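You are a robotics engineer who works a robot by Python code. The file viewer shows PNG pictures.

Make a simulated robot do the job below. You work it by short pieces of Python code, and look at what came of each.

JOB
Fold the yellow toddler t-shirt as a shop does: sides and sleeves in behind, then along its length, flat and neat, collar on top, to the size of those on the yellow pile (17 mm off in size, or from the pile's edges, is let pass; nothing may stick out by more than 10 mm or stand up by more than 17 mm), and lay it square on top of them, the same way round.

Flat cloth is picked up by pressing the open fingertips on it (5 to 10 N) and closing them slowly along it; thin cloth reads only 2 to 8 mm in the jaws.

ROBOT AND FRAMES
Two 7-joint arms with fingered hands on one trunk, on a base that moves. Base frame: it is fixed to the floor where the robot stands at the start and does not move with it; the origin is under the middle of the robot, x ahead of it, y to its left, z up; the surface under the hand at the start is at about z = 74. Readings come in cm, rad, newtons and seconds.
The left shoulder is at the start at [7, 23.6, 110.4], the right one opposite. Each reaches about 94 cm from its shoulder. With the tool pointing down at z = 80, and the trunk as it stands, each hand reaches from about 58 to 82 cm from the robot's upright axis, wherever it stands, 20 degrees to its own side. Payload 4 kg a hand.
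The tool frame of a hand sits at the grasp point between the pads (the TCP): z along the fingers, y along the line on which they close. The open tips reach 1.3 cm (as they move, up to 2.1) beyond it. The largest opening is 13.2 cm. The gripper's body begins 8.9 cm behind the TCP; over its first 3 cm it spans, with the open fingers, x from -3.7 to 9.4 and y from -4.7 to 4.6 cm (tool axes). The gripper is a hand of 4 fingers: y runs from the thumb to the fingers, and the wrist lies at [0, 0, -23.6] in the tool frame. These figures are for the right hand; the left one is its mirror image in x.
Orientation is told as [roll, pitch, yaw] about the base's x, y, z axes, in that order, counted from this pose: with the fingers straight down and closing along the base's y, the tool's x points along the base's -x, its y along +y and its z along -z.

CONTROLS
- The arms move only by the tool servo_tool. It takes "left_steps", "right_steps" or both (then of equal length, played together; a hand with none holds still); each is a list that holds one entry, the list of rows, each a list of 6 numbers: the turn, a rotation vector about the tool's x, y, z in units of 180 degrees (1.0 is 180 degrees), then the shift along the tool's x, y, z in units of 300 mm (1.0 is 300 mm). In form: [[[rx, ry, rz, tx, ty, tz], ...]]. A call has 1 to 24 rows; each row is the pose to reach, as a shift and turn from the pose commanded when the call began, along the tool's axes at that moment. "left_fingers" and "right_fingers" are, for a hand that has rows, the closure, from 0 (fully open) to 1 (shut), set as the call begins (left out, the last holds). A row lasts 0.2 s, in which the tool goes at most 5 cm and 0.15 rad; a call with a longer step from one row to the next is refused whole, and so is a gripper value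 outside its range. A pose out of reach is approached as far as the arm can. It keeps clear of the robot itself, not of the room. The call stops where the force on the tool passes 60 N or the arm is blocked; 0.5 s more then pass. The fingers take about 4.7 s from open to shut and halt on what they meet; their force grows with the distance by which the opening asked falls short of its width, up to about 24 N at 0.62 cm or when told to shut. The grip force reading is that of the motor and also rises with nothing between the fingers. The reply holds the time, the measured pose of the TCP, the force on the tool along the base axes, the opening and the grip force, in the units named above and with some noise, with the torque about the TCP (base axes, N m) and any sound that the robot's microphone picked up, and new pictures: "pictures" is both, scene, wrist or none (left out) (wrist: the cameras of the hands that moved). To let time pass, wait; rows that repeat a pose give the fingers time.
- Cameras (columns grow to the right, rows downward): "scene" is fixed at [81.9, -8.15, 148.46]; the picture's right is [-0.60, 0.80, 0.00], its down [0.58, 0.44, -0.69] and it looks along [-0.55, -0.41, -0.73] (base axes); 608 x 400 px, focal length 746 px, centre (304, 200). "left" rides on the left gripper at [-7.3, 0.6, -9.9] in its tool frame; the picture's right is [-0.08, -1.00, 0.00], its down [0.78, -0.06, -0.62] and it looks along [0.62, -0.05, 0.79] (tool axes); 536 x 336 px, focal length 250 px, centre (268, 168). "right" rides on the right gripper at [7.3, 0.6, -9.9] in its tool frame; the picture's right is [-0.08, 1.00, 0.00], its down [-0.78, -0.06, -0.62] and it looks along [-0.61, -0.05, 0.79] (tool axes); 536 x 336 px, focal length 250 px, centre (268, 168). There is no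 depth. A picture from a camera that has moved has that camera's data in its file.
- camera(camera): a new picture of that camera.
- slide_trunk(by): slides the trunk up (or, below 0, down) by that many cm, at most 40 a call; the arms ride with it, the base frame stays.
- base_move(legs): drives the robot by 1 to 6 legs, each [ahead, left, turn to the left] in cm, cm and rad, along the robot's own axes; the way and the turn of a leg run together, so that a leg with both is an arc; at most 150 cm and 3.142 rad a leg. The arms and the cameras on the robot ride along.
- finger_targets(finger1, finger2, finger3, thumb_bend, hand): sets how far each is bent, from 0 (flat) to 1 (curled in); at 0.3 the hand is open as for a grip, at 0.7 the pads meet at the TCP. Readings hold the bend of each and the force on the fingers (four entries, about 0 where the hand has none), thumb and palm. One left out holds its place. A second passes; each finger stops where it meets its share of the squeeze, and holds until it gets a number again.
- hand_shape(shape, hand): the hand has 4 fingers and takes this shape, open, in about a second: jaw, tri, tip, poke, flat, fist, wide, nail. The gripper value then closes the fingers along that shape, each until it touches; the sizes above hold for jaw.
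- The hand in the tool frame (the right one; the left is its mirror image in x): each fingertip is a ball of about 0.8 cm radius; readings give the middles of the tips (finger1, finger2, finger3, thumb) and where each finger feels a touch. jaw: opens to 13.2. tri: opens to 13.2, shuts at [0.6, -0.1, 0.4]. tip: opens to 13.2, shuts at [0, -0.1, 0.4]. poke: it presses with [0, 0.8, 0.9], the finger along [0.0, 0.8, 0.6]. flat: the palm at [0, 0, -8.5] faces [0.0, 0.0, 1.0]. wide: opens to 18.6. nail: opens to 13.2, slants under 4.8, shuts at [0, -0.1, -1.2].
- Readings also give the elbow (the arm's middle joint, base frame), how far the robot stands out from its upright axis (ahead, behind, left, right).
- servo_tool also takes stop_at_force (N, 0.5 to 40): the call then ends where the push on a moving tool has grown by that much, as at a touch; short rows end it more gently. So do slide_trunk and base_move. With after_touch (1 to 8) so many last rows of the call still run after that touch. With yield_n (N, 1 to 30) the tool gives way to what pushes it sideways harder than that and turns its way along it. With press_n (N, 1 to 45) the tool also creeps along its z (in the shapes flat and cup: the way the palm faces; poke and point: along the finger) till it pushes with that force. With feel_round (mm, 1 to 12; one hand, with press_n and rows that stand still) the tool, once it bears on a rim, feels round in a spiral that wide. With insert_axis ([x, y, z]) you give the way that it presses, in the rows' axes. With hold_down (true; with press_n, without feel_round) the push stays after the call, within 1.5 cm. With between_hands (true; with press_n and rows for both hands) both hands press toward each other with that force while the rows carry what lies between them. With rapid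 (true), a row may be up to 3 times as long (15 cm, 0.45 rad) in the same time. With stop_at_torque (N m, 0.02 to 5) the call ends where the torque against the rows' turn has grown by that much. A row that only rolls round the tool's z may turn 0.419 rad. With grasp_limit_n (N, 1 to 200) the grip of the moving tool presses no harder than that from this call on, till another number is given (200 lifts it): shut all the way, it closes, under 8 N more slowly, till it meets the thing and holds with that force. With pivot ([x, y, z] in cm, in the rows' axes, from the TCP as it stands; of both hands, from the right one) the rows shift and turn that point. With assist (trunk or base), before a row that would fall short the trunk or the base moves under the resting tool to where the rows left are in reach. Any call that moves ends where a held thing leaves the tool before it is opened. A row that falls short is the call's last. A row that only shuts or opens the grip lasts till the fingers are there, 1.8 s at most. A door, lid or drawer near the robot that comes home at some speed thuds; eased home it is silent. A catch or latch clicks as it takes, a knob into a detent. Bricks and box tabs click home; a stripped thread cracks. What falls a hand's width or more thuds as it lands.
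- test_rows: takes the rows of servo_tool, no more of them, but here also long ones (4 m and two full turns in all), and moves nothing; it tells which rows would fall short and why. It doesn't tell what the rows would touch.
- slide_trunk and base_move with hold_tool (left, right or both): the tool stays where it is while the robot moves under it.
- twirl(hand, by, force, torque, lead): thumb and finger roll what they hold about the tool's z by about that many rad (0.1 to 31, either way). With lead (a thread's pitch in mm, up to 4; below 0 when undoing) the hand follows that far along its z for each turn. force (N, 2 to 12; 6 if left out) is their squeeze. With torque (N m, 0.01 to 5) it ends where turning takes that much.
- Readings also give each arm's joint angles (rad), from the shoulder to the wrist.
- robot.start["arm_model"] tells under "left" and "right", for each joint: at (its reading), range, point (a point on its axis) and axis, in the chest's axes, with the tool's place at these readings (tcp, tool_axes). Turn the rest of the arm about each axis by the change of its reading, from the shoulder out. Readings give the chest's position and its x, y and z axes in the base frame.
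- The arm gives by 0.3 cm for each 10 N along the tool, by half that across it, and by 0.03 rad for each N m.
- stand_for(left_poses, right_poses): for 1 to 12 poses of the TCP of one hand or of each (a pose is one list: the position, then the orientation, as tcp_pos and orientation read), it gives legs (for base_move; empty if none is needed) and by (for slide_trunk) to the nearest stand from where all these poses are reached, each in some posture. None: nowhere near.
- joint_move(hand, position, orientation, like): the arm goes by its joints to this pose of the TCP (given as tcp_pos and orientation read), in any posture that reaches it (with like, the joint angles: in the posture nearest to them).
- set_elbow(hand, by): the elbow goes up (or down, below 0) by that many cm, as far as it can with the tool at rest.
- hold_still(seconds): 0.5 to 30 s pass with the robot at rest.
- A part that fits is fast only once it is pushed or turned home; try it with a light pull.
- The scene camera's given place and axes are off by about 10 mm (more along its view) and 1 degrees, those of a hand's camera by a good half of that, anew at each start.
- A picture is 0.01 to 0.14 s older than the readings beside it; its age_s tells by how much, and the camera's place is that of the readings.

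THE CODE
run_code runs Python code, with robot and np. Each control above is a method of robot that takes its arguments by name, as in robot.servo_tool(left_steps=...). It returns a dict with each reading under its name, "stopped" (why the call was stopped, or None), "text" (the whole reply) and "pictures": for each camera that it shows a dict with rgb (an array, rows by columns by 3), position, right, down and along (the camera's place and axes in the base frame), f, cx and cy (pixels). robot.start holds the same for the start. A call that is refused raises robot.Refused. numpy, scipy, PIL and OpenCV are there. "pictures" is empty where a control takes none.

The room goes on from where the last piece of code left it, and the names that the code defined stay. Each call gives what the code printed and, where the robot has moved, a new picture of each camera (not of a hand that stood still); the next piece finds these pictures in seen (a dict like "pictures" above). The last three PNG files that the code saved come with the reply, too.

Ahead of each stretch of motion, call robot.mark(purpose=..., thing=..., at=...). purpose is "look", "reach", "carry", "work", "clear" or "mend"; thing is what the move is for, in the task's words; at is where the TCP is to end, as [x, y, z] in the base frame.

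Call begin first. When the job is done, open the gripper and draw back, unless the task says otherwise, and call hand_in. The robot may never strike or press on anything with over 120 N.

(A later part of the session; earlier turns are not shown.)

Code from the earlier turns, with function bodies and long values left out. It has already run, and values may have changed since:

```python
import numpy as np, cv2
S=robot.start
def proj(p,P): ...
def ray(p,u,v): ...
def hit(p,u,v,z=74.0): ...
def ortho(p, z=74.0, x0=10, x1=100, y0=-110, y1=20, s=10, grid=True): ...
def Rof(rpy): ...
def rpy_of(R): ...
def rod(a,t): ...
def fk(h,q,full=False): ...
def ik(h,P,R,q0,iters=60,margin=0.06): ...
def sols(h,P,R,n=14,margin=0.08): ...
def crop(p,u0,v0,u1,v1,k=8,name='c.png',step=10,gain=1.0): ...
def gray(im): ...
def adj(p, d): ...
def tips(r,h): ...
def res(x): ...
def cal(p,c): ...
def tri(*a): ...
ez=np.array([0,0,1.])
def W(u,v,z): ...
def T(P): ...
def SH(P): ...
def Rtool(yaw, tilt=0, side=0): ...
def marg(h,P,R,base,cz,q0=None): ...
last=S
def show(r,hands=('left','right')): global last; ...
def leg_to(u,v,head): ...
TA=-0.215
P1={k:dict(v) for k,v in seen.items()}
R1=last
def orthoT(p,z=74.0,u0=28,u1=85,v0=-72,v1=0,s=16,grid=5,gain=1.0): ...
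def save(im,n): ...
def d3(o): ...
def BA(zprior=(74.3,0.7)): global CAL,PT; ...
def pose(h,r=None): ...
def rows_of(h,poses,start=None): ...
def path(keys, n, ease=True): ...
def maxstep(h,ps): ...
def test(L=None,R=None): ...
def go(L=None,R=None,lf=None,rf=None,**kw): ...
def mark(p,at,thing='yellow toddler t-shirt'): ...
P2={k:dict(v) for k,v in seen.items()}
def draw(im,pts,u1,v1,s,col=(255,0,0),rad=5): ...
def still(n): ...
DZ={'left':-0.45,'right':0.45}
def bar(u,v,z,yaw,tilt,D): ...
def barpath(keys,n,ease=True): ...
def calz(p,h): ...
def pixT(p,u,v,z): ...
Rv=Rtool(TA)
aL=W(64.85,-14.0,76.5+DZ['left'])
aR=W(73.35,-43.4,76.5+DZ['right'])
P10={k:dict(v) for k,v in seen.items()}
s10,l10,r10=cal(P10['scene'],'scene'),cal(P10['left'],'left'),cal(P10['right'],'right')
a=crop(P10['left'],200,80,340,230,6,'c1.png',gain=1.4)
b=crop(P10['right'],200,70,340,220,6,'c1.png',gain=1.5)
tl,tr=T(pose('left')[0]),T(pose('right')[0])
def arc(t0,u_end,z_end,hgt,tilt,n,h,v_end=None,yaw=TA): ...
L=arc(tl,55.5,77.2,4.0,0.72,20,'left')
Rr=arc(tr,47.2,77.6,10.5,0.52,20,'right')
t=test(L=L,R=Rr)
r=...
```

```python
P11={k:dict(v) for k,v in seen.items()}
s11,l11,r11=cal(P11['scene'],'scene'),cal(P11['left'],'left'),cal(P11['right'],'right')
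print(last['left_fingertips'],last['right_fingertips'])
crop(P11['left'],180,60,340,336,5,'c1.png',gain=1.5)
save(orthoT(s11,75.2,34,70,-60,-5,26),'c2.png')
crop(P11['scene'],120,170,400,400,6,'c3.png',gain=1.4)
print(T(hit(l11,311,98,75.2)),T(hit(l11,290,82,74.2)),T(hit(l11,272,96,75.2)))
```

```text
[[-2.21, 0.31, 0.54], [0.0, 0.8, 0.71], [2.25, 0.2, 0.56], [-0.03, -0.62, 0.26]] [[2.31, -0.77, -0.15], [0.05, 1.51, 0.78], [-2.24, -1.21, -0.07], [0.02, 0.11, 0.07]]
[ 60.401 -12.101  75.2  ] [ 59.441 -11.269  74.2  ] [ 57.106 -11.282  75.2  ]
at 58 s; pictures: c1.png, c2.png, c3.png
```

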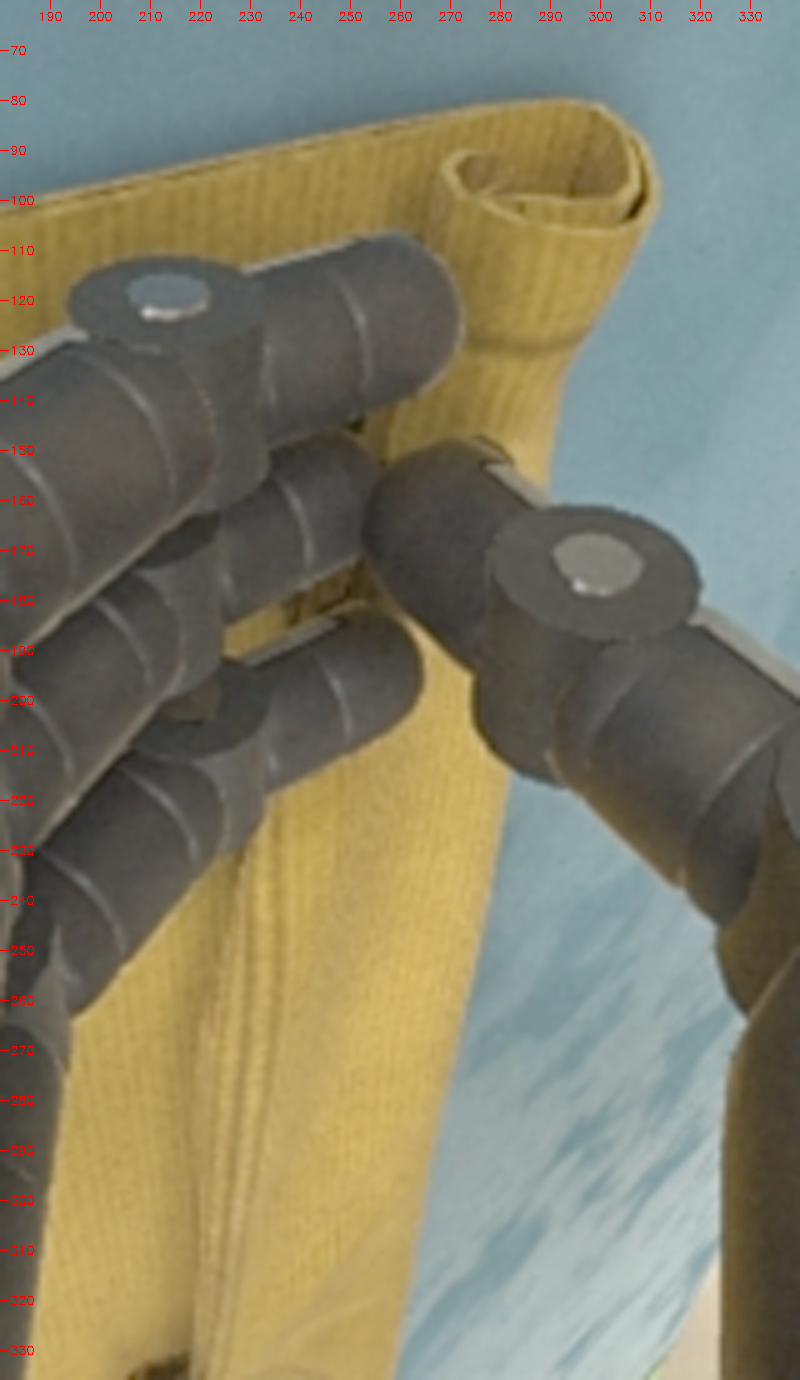

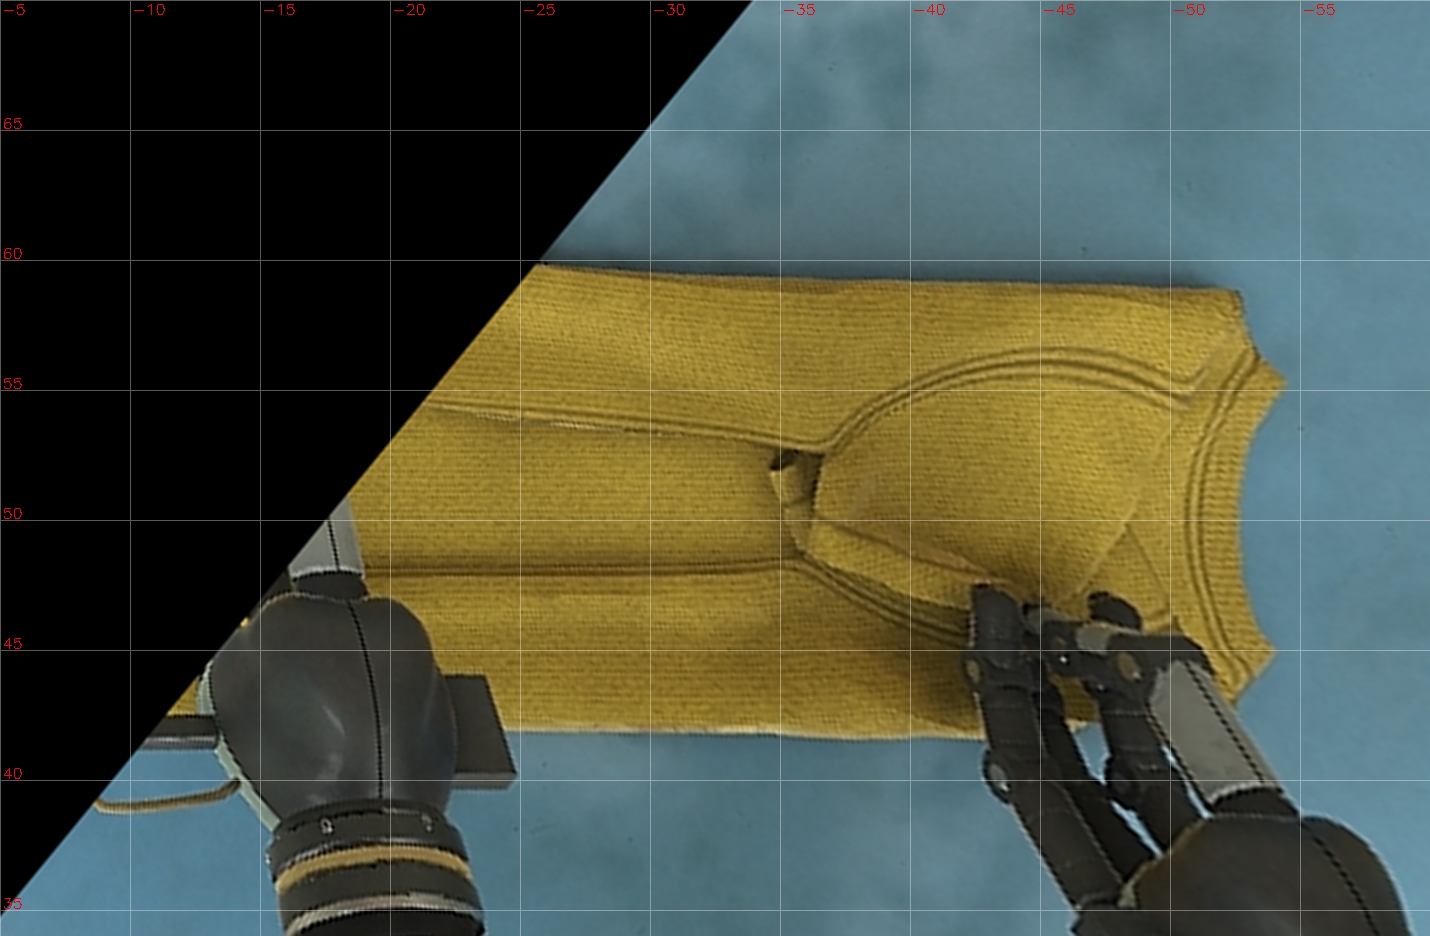

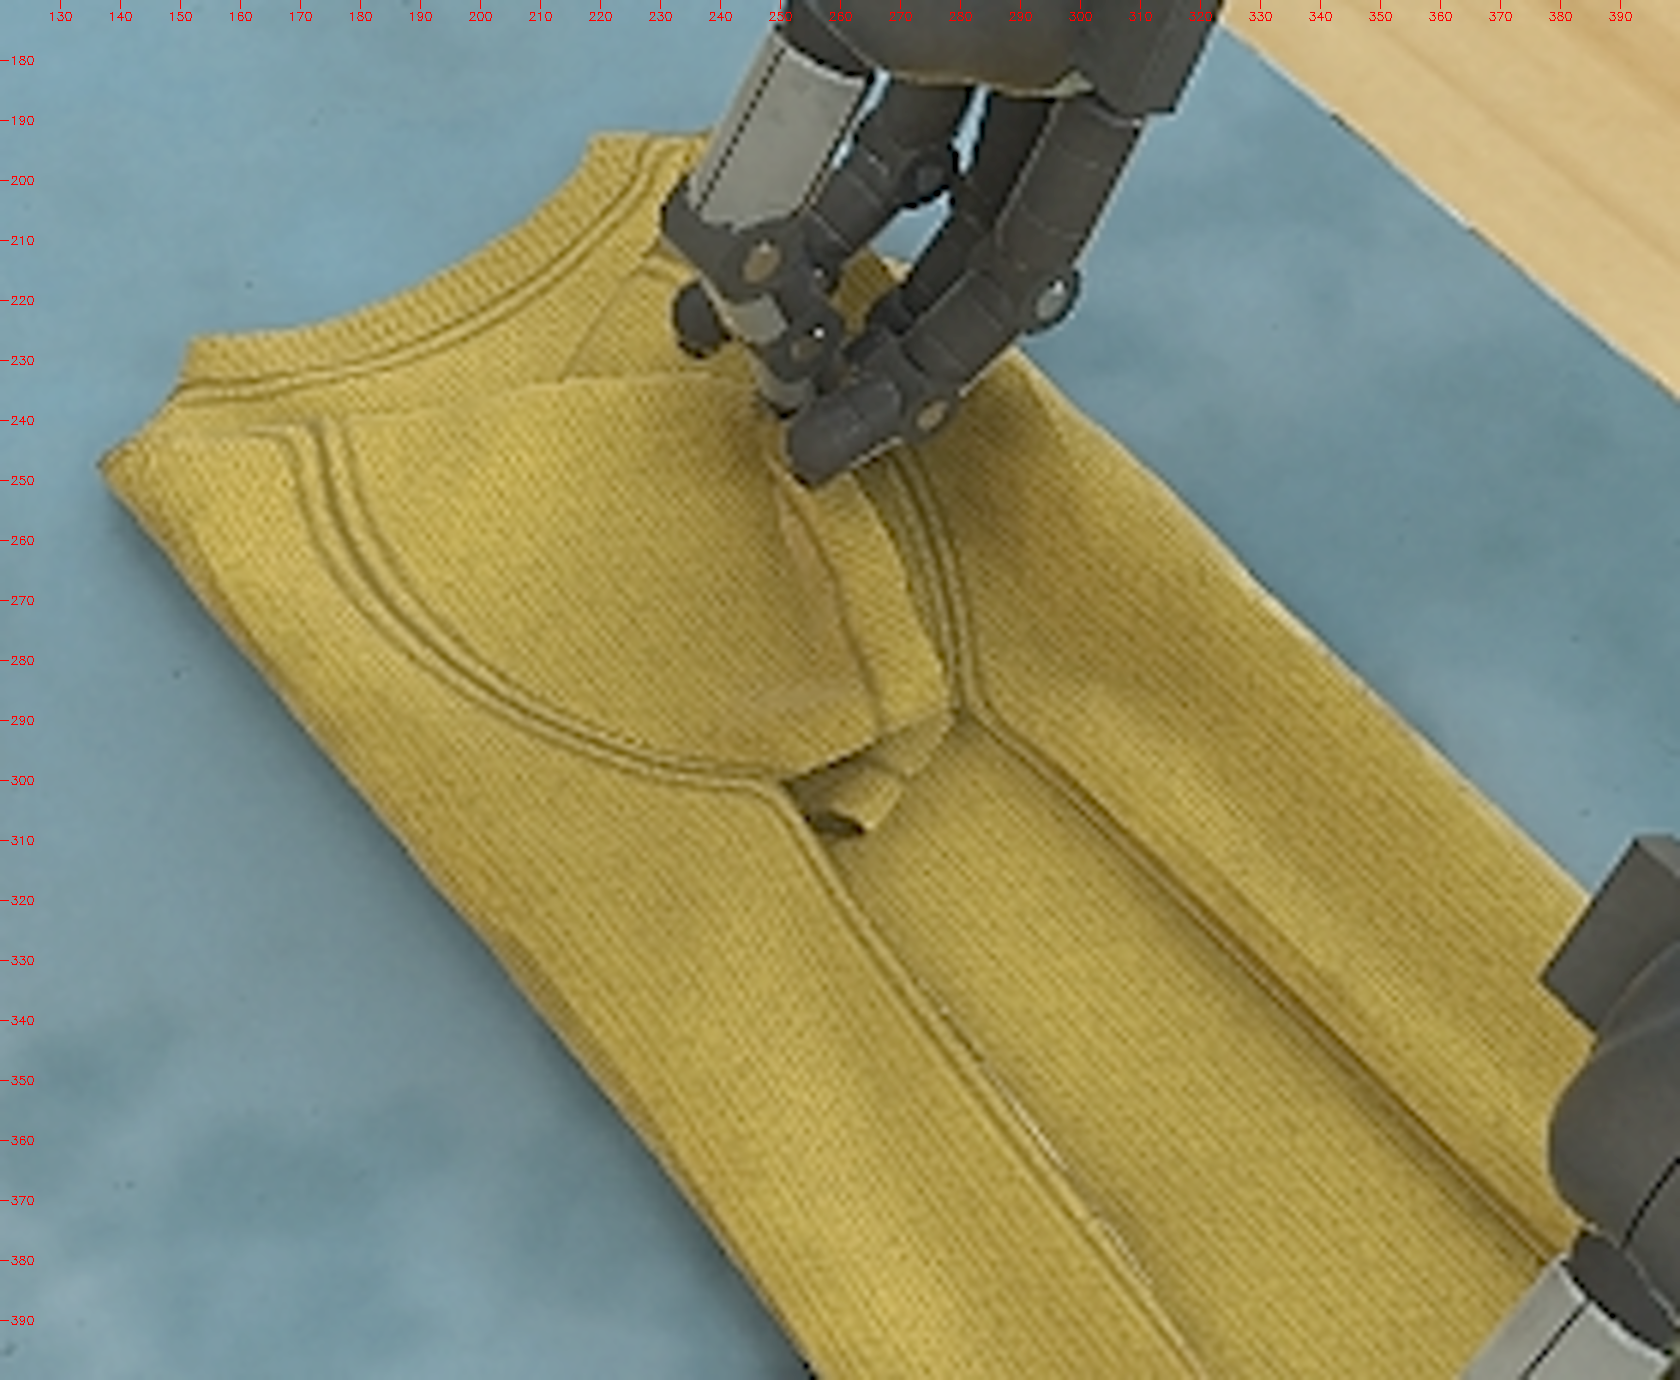

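```python
def K(h,u,v,z,tilt=0,yaw=None,side=0): return (W(u,v,z+DZ[h]),Rtool(TA if yaw is None else yaw,tilt,side))
L=path([pose('left'),K('left',55.3,-14,78.2,0.7),K('left',56.5,-14,80,0.5),K('left',60,-14.1,80.3,0.2),K('left',62.2,-14.2,79,0)],16)
Rr=path([pose('right'),K('right',47.0,-43.4,77.9,0.52),K('right',46.7,-43.4,78.3,0.52)],6,ease=False)
Rr+=path([Rr[-1],K('right',44.3,-43.4,79.3,0.42),K('right',43.6,-43.6,82,0.28),K('right',45,-45,88,0.1)],10)
t=test(L=L,R=Rr)
if 'every row is in reach' in t['text']:
    mark('clear',Rr[-1][0]); r=go(L=L,R=Rr,lf=0.85,rf=0.72); print(r['left_fingertips'])
```

```text
L step (np.float64(1.0288372131731789), 0.05513124345922625)
R step (np.float64(1.440306037956304), 0.05365743762685296)
every row is in reach
left fingertips at the last pose, as now bent (base frame): [[58.7, -25.0, 78.4], [56.8, -27.0, 77.7], [57.9, -29.6, 78.3], [57.8, -27.2, 78.4]]
right fingertips at the last pose, as now bent (base frame): [[34.6, -56.0, 88.7], [32.9, -53.3, 87.5], [35.9, -51.6, 88.7], [34.2, -53.5, 88.5]]
t 64.5 stopped None base [-2.75, -31.51, -0.21] chest z 118.44
  left T [ 62.24 -14.16  78.49] rpy [-0.004, 0.004, 1.353] F [0.2, 0.2, 0.2] w 2.07 gf 0.1 ff [0.0, 0.1, 0.0, 0.0, 0.0, 0.0]
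     q [1.648, 0.457, -1.977, 1.452, -1.201, 0.106, -0.574] elbow [ 43.   5. 120.]
  right T [ 44.96 -45.02  88.48] rpy [-0.105, -0.005, 1.358] F [0.2, 0.2, -0.1] w 3.74 gf 0.2 ff [0.1, 0.0, 0.0, 0.1, 0.1, 0.0]
     q [1.95, 0.606, -1.957, 2.313, -1.248, 0.01, 0.096] elbow [ 39. -72. 129.]
[[-2.25, 1.83, 0.62], [-0.06, 1.85, 0.56], [2.25, 1.76, 0.54], [0.02, -1.99, 0.31]]
at 65 s; pictures: scene, right, left
```

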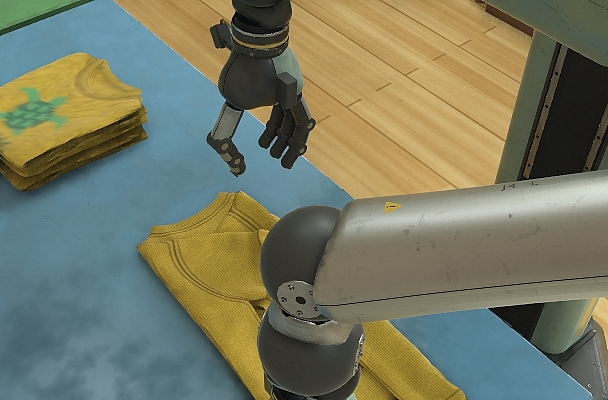

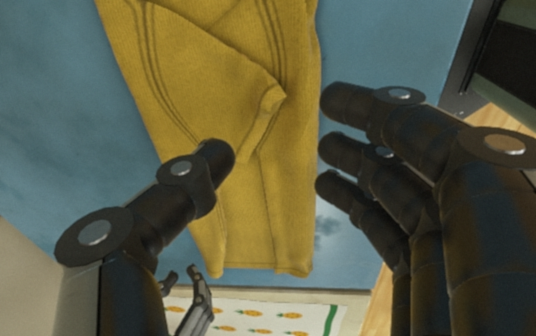

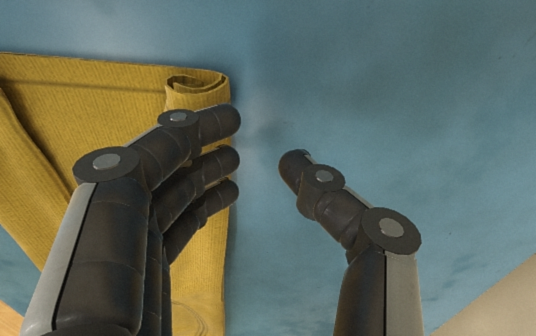

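```python
P12={k:dict(v) for k,v in seen.items()}
s12,l12,r12=cal(P12['scene'],'scene'),cal(P12['left'],'left'),cal(P12['right'],'right')
crop(P12['left'],140,50,260,150,9,'c1.png',gain=1.4)
save(np.vstack([orthoT(s12,75.2,37,66,-58,-5,22),orthoT(r12,75.6,37,66,-58,-5,22)]),'c2.png')
crop(P12['right'],150,0,340,290,5,'c3.png',gain=1.4)
print('nose',T(tri((l11,(311,98)),(l12,(229.5,80)))[0]),'top',T(tri((l11,(290,105)),(l12,(200,93)))[0]),'tip',T(tri((l11,(269,94)),(l12,(166,82)))[0]))
```

```text
nose [ 60.2   -11.585  75.266] top [ 58.618 -12.087  75.153] tip [ 56.928 -11.33   75.2  ]
at 65 s; pictures: c1.png, c2.png, c3.png
```

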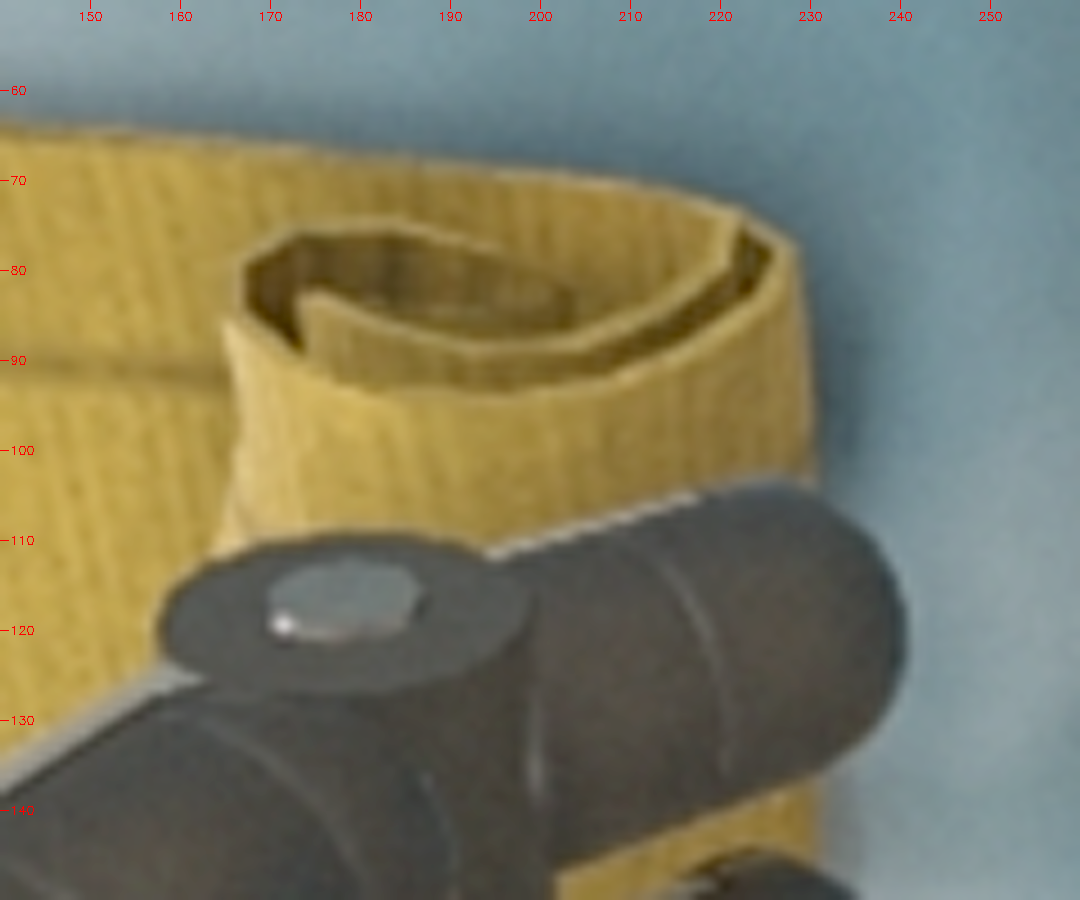

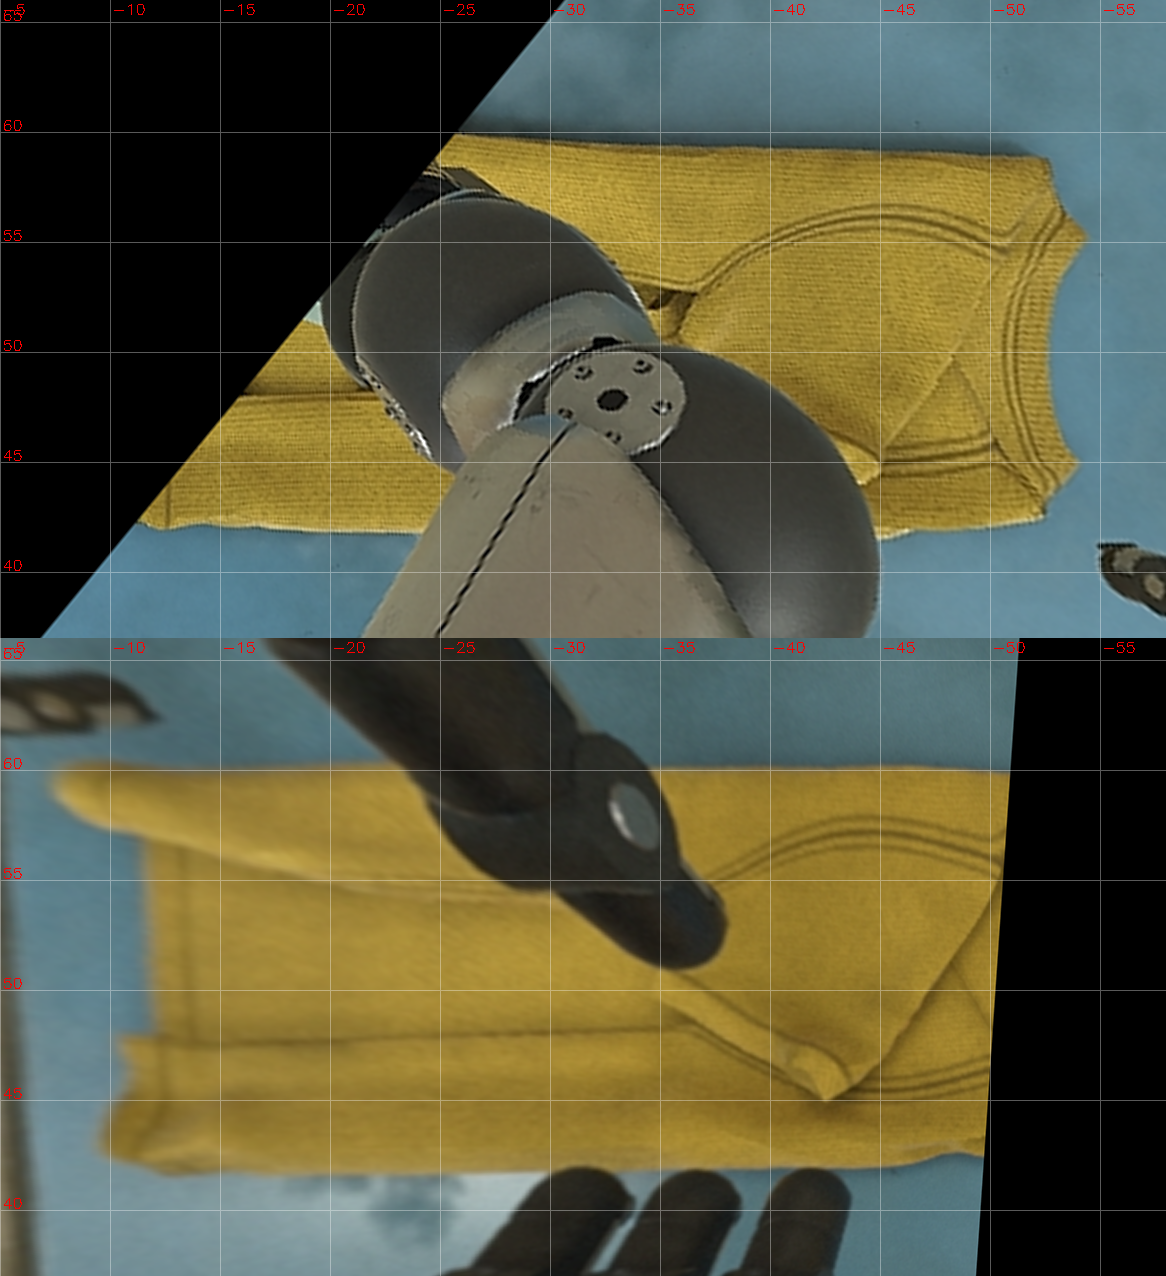

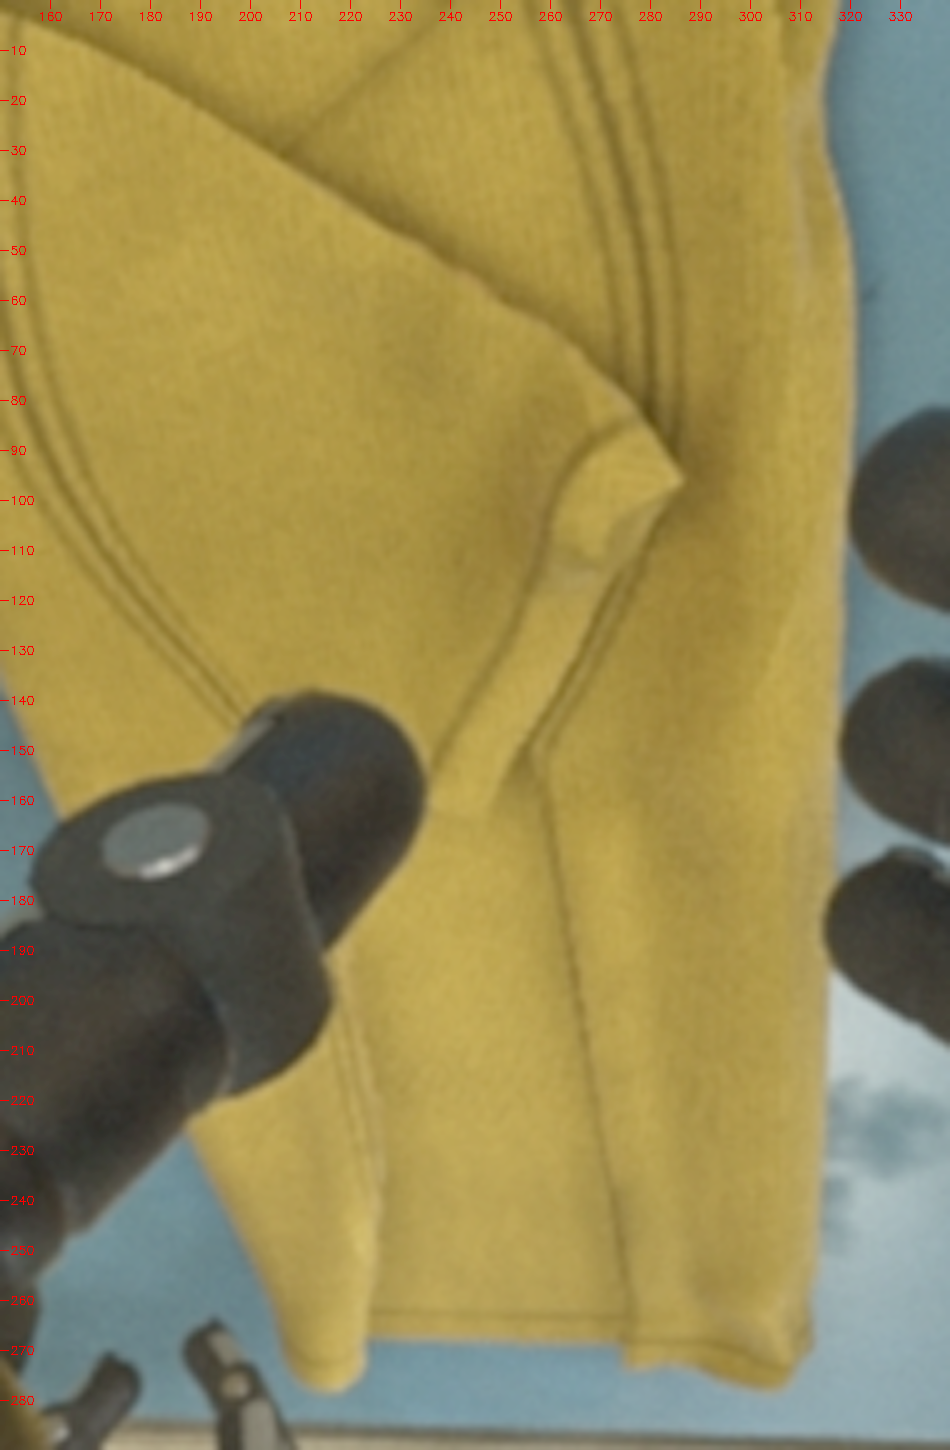

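```python
L=path([pose('left'),K('left',61.6,-14.1,77.8),K('left',60.7,-14.1,76.4)],5)
mark('work',L[-1][0])
go(L=L)
r=show(robot.servo_tool(left_steps=still(5),press_n=10,pictures='wrist'),['left']); Pb=r['pictures']
L=path([pose('left'),K('left',60.7,-14.1,78.5),K('left',60.9,-16,80.5)],5)
go(L=L)
crop(Pb['left'],140,60,300,200,7,'c1.png',gain=1.4)
```

```text
t 66.0 stopped None base [-2.75, -31.51, -0.21] chest z 118.44
  left T [ 60.7  -14.08  76.  ] rpy [0.004, -0.004, 1.353] F [0.4, 0.1, 0.3] w 2.07 gf 0.1 ff [0.1, 0.0, 0.1, 0.0, 0.0, 0.1]
     q [1.606, 0.468, -1.988, 1.482, -1.175, 0.063, -0.553] elbow [ 43.   6. 118.]
t 67.5 stopped None base [-2.76, -31.51, -0.21] chest z 118.46
  left T [ 60.64 -14.14  75.58] rpy [0.007, -0.003, 1.351] F [0.2, 0.7, 10.0] w 2.15 gf 0.0 ff [0.0, 0.0, 0.0, 0.0, 0.1, 0.1]
     q [1.595, 0.461, -1.99, 1.47, -1.171, 0.065, -0.562] elbow [ 43.   5. 118.]
t 69.0 stopped None base [-2.75, -31.51, -0.21] chest z 118.47
  left T [ 60.9  -15.99  79.67] rpy [-0.005, -0.004, 1.36] F [0.3, 0.2, 0.0] w 2.11 gf 0.0 ff [0.0, 0.0, 0.0, 0.0, 0.0, 0.1]
     q [1.656, 0.447, -1.943, 1.513, -1.239, 0.087, -0.501] elbow [ 43.   5. 120.]
at 69 s; pictures: scene, left, c1.png
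```

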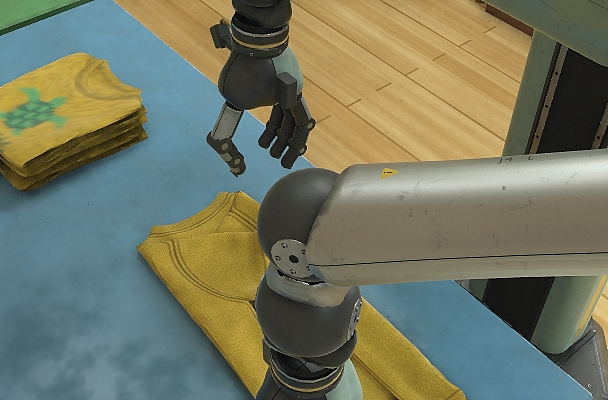

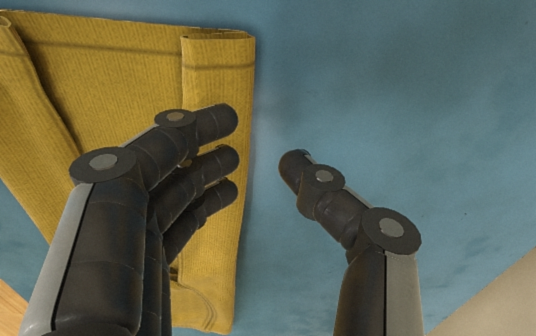

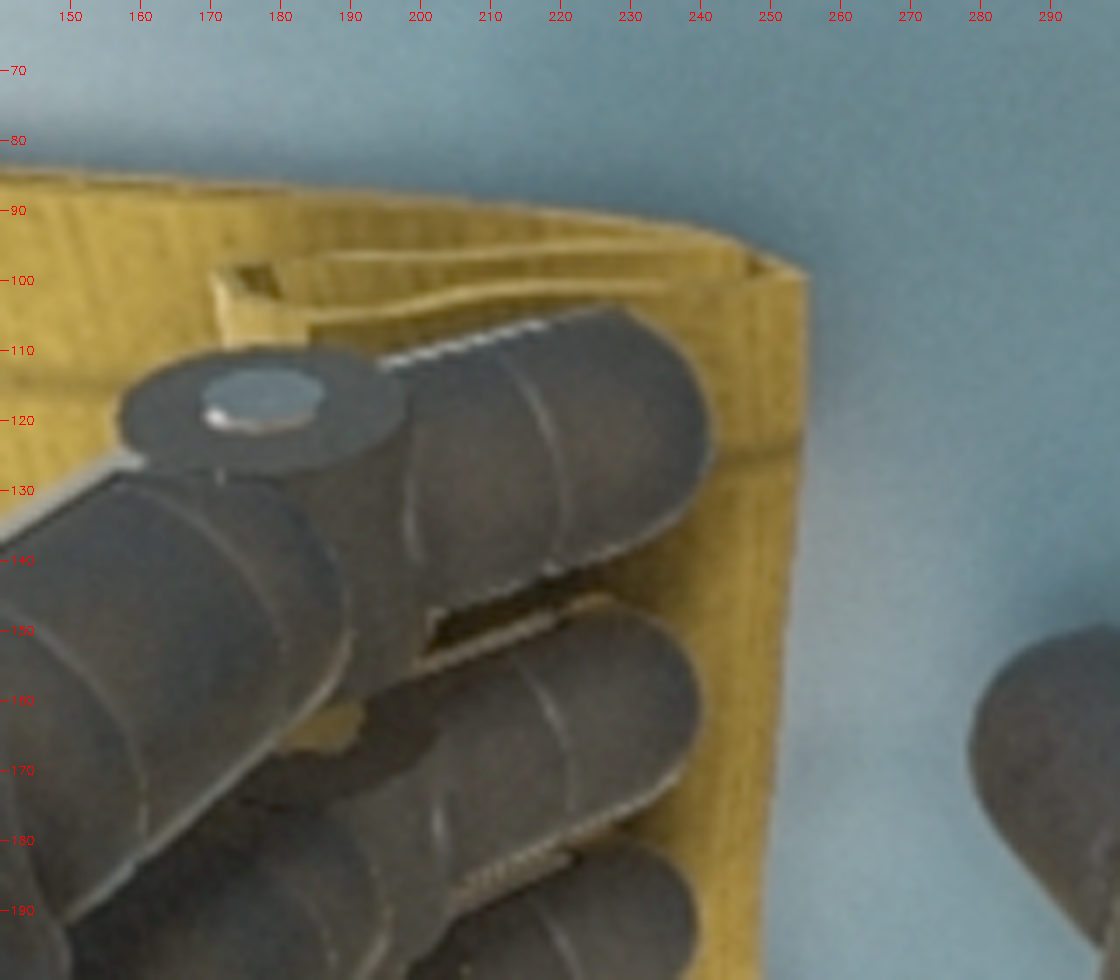

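```python
P13={k:dict(v) for k,v in seen.items()}
for c in ['right']:
    P13[c]=robot.camera(camera=c)['pictures'][c]
s13,l13,r13=cal(P13['scene'],'scene'),cal(P13['left'],'left'),cal(P13['right'],'right')
crop(P13['left'],0,0,280,120,6,'c1.png',gain=1.4)
save(np.vstack([orthoT(l13,74.6,37,66,-58,-5,22),orthoT(r13,75.4,37,66,-58,-5,22)]),'c2.png')
crop(P13['right'],180,180,340,300,8,'c3.png',gain=1.4)
```

```text
at 69 s; pictures: c1.png, c2.png, c3.png
```

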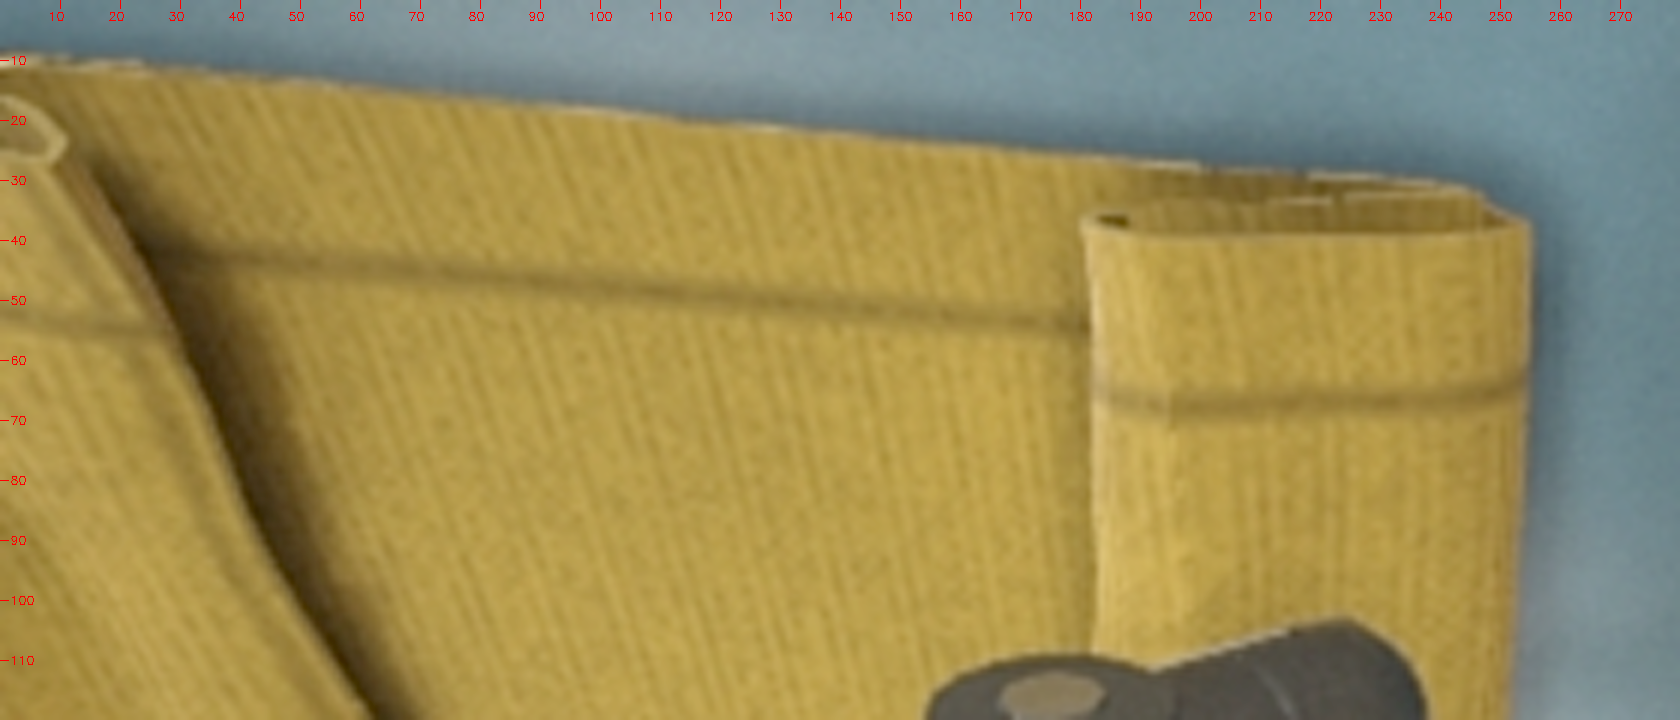

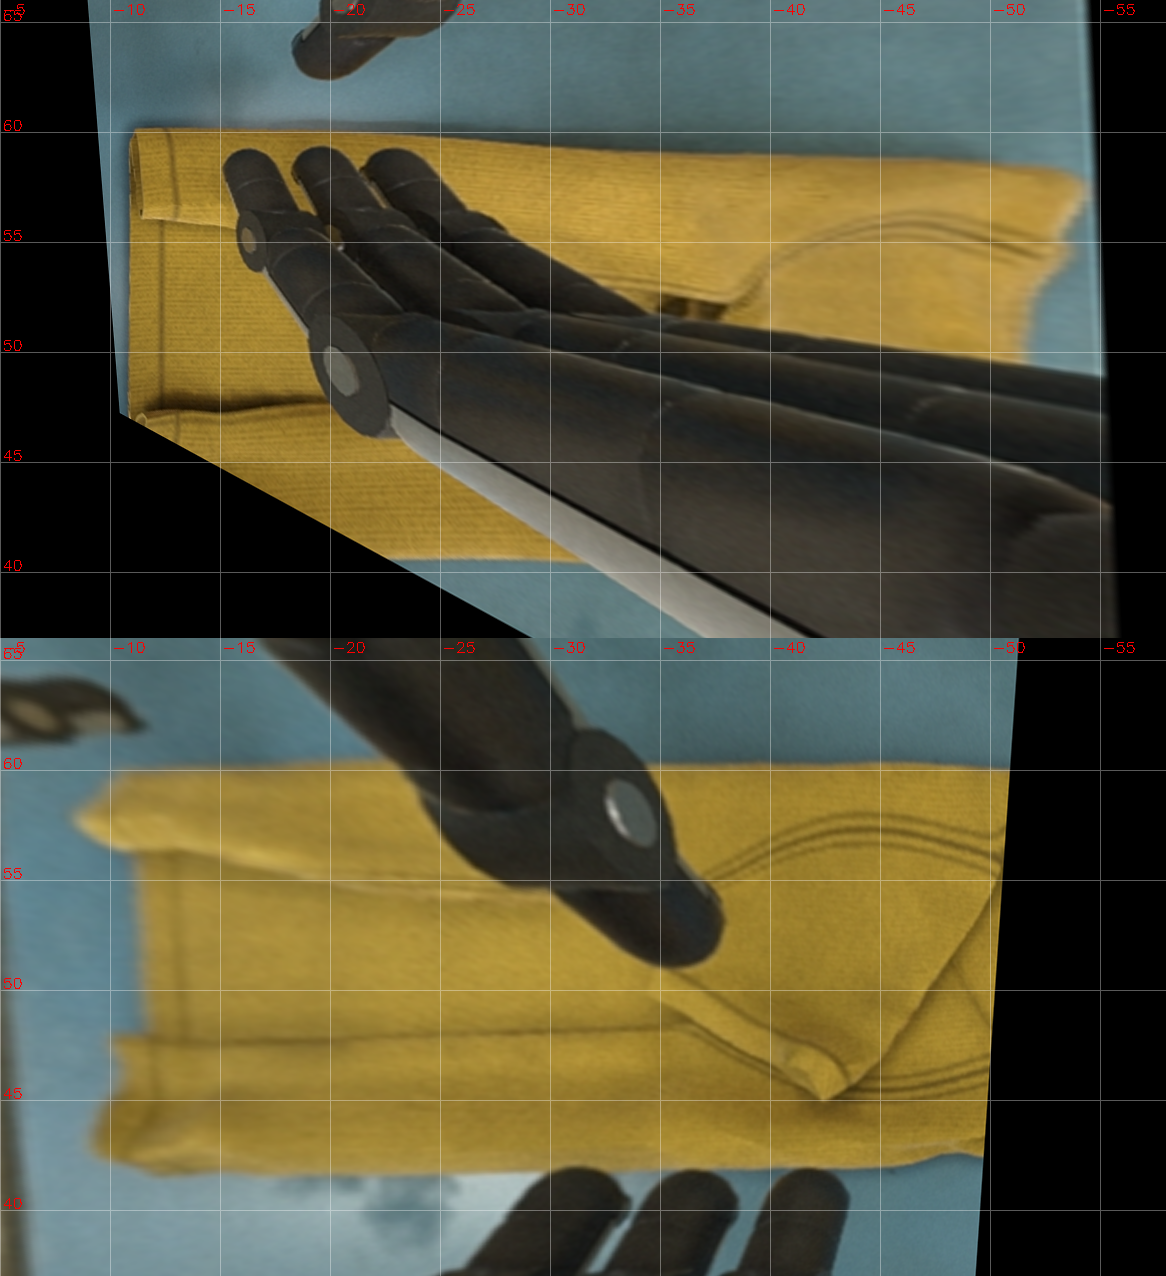

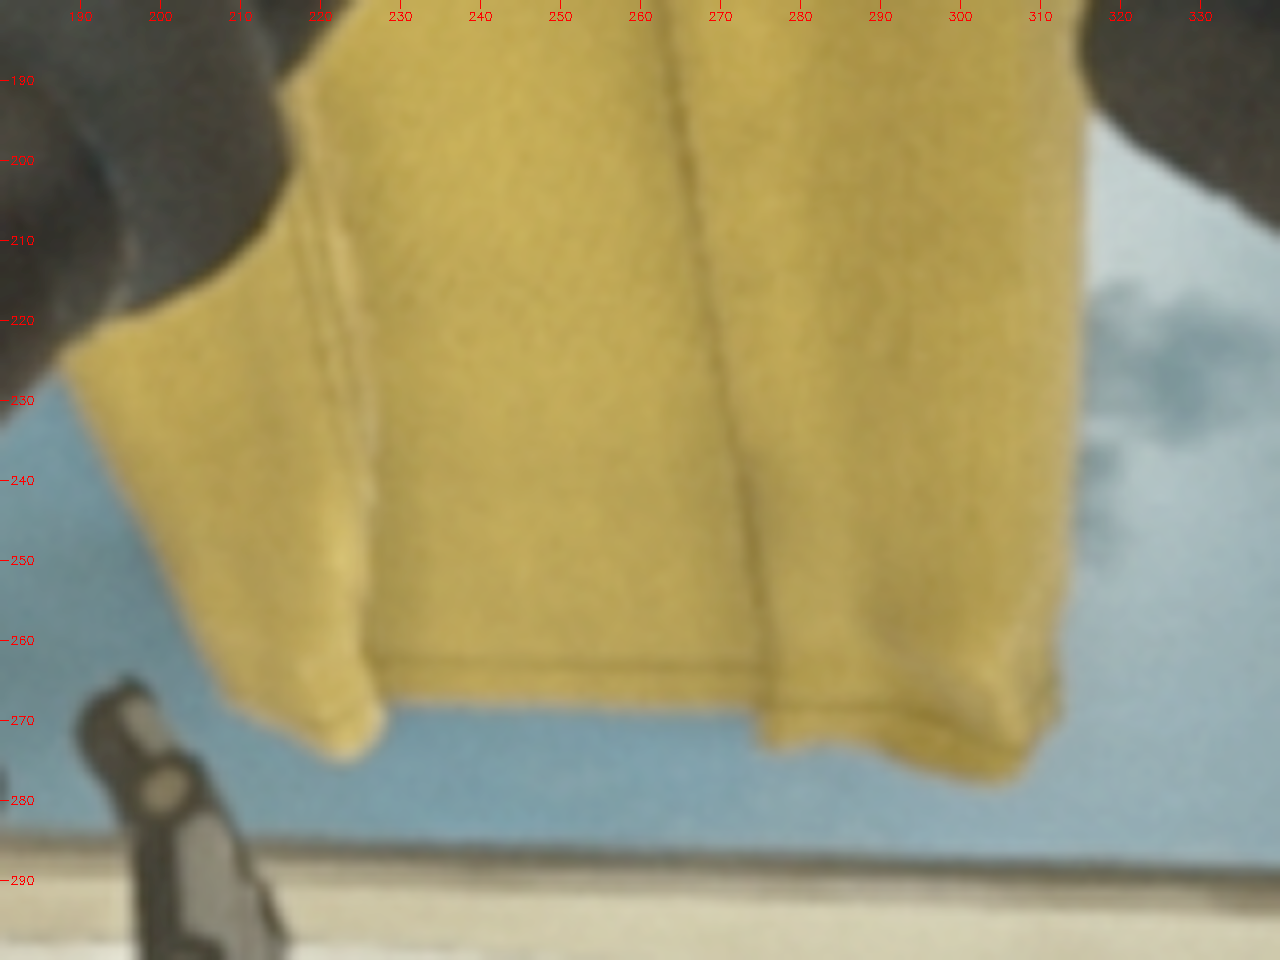

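```python
s1=cal(P1['scene'],'scene'); b1=np.array(R1['robot x, y, heading'])
for z in (15,25,35):
    for uv in [(452,239),(424,254),(497,243)]:
        X=hit(s1,*uv,z); d=rod(ez,b1[2]).T@(X-[b1[0],b1[1],0]); print(z,uv,d.round(1),np.hypot(*d[:2]).round(1))
l1=cal(P1['left'],'left')
for uv in [(181,140),(183,152),(200,169),(296,147),(293,160),(272,174)]:
    X=hit(l1,*uv,25); d=rod(ez,b1[2]).T@(X-[b1[0],b1[1],0]); print(uv,d.round(1),np.hypot(*d[:2]).round(1))
crop(P1['left'],160,125,320,200,8,'c1.png',gain=1.4)
crop(S['pictures']['left'],160,0,340,200,5,'c2.png',gain=1.4)
crop(P2['left'],200,0,536,80,4,'c3.png',gain=1.6)
YF=TA-np.pi/2
plan=[('hem',(57,-12.5,75.8),(45,-12.5,75.8),0),('top',(56.5,-33,94),(44.8,-33,94),-0.3),('end',(56,-51,78),(44.5,-51,78),-0.55),('rel',(56,-55,80),(44.5,-55,80),-0.45),('pick',(56,-33,76),(44.5,-33,76),0)]
cz=118.4
for bu,bv in [(0,-5),(0,-12),(-3,-12),(0,-18),(3,-18),(-4,-20)]:
  for hd in [-0.2,-0.35,-0.5]:
    b=W(bu,bv,0); base=(b[0],b[1],TA+hd); s=''
    for n,l,r,t in plan:
        s+=' %s %.2f/%.2f'%(n,marg('left',W(*l),Rtool(YF,t),base,cz,np.array([1.7,0.2,-2.2,1.5,-1.1,0.1,-1.6]))[0],marg('right',W(*r),Rtool(YF,t),base,cz,np.array([1.7,0.2,-2.2,1.8,-1.1,0.1,1.0]))[0])
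    print(bu,bv,hd,s)
```

```text
15 (452, 239) [-17.  -27.5  15. ] 32.4
15 (424, 254) [ -8.5 -28.5  15. ] 29.7
15 (497, 243) [-24.3 -20.   15. ] 31.4
25 (452, 239) [ -9.4 -22.5  25. ] 24.4
25 (424, 254) [ -1.6 -23.3  25. ] 23.4
25 (497, 243) [-16.1 -15.5  25. ] 22.4
35 (452, 239) [ -1.8 -17.4  35. ] 17.5
35 (424, 254) [  5.3 -18.2  35. ] 19.0
35 (497, 243) [ -8. -11.  35.] 13.6
(181, 140) [ 0.4 23.8 25. ] 23.8
(183, 152) [-5.8 23.7 25. ] 24.4
(200, 169) [-14.7  17.1  25. ] 22.5
(296, 147) [  1.1 -25.   25. ] 25.0
(293, 160) [ -5.9 -24.7  25. ] 25.4
(272, 174) [-14.8 -16.2  25. ] 21.9
0 -5 -0.2  hem 0.30/0.30 top 0.00/0.30 end 0.00/0.30 rel 0.00/0.30 pick 0.00/0.30
0 -5 -0.35  hem 0.30/0.30 top 0.00/0.30 end 0.00/0.30 rel 0.00/0.30 pick 0.00/0.30
0 -5 -0.5  hem 0.30/0.10 top 0.00/0.30 end 0.00/0.30 rel 0.00/0.30 pick 0.30/0.30
0 -12 -0.2  hem 0.30/0.30 top 0.00/0.30 end 0.00/0.30 rel 0.00/0.30 pick 0.03/0.30
0 -12 -0.35  hem 0.30/0.10 top 0.00/0.30 end 0.00/0.30 rel 0.00/0.30 pick 0.30/0.30
0 -12 -0.5  hem 0.30/0.00 top 0.10/0.30 end 0.00/0.30 rel 0.00/0.30 pick 0.30/0.30
-3 -12 -0.2  hem 0.30/0.20 top 0.00/0.30 end 0.00/0.30 rel 0.00/0.30 pick 0.00/0.30
-3 -12 -0.35  hem 0.30/0.10 top 0.00/0.30 end 0.00/0.30 rel 0.00/0.30 pick 0.20/0.30
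-3 -12 -0.5  hem 0.30/0.00 top 0.00/0.30 end 0.00/0.30 rel 0.00/0.30 pick 0.30/0.30
0 -18 -0.2  hem 0.30/0.10 top 0.00/0.30 end 0.00/0.30 rel 0.00/0.30 pick 0.20/0.30
0 -18 -0.35  hem 0.30/0.00 top 0.10/0.30 end 0.00/0.30 rel 0.00/0.30 pick 0.30/0.30
0 -18 -0.5  hem 0.30/0.00 top 0.10/0.30 end 0.00/0.30 rel 0.00/0.30 pick 0.30/0.30
3 -18 -0.2  hem 0.30/0.10 top 0.00/0.30 end 0.00/0.30 rel 0.00/0.30 pick 0.30/0.30
3 -18 -0.35  hem 0.30/0.03 top 0.10/0.30 end 0.00/0.30 rel 0.00/0.30 pick 0.30/0.30
3 -18 -0.5  hem 0.30/0.00 top 0.20/0.30 end 0.00/0.30 rel 0.00/0.30 pick 0.30/0.30
-4 -20 -0.2  hem 0.30/0.03 top 0.00/0.30 end 0.00/0.30 rel 0.00/0.30 pick 0.20/0.30
-4 -20 -0.35  hem 0.30/0.00 top 0.03/0.30 end 0.00/0.30 rel 0.00/0.30 pick 0.30/0.30
-4 -20 -0.5  hem 0.30/0.00 top 0.10/0.30 end 0.00/0.30 rel 0.00/0.30 pick 0.30/0.20
at 69 s; pictures: c1.png, c2.png, c3.png
```

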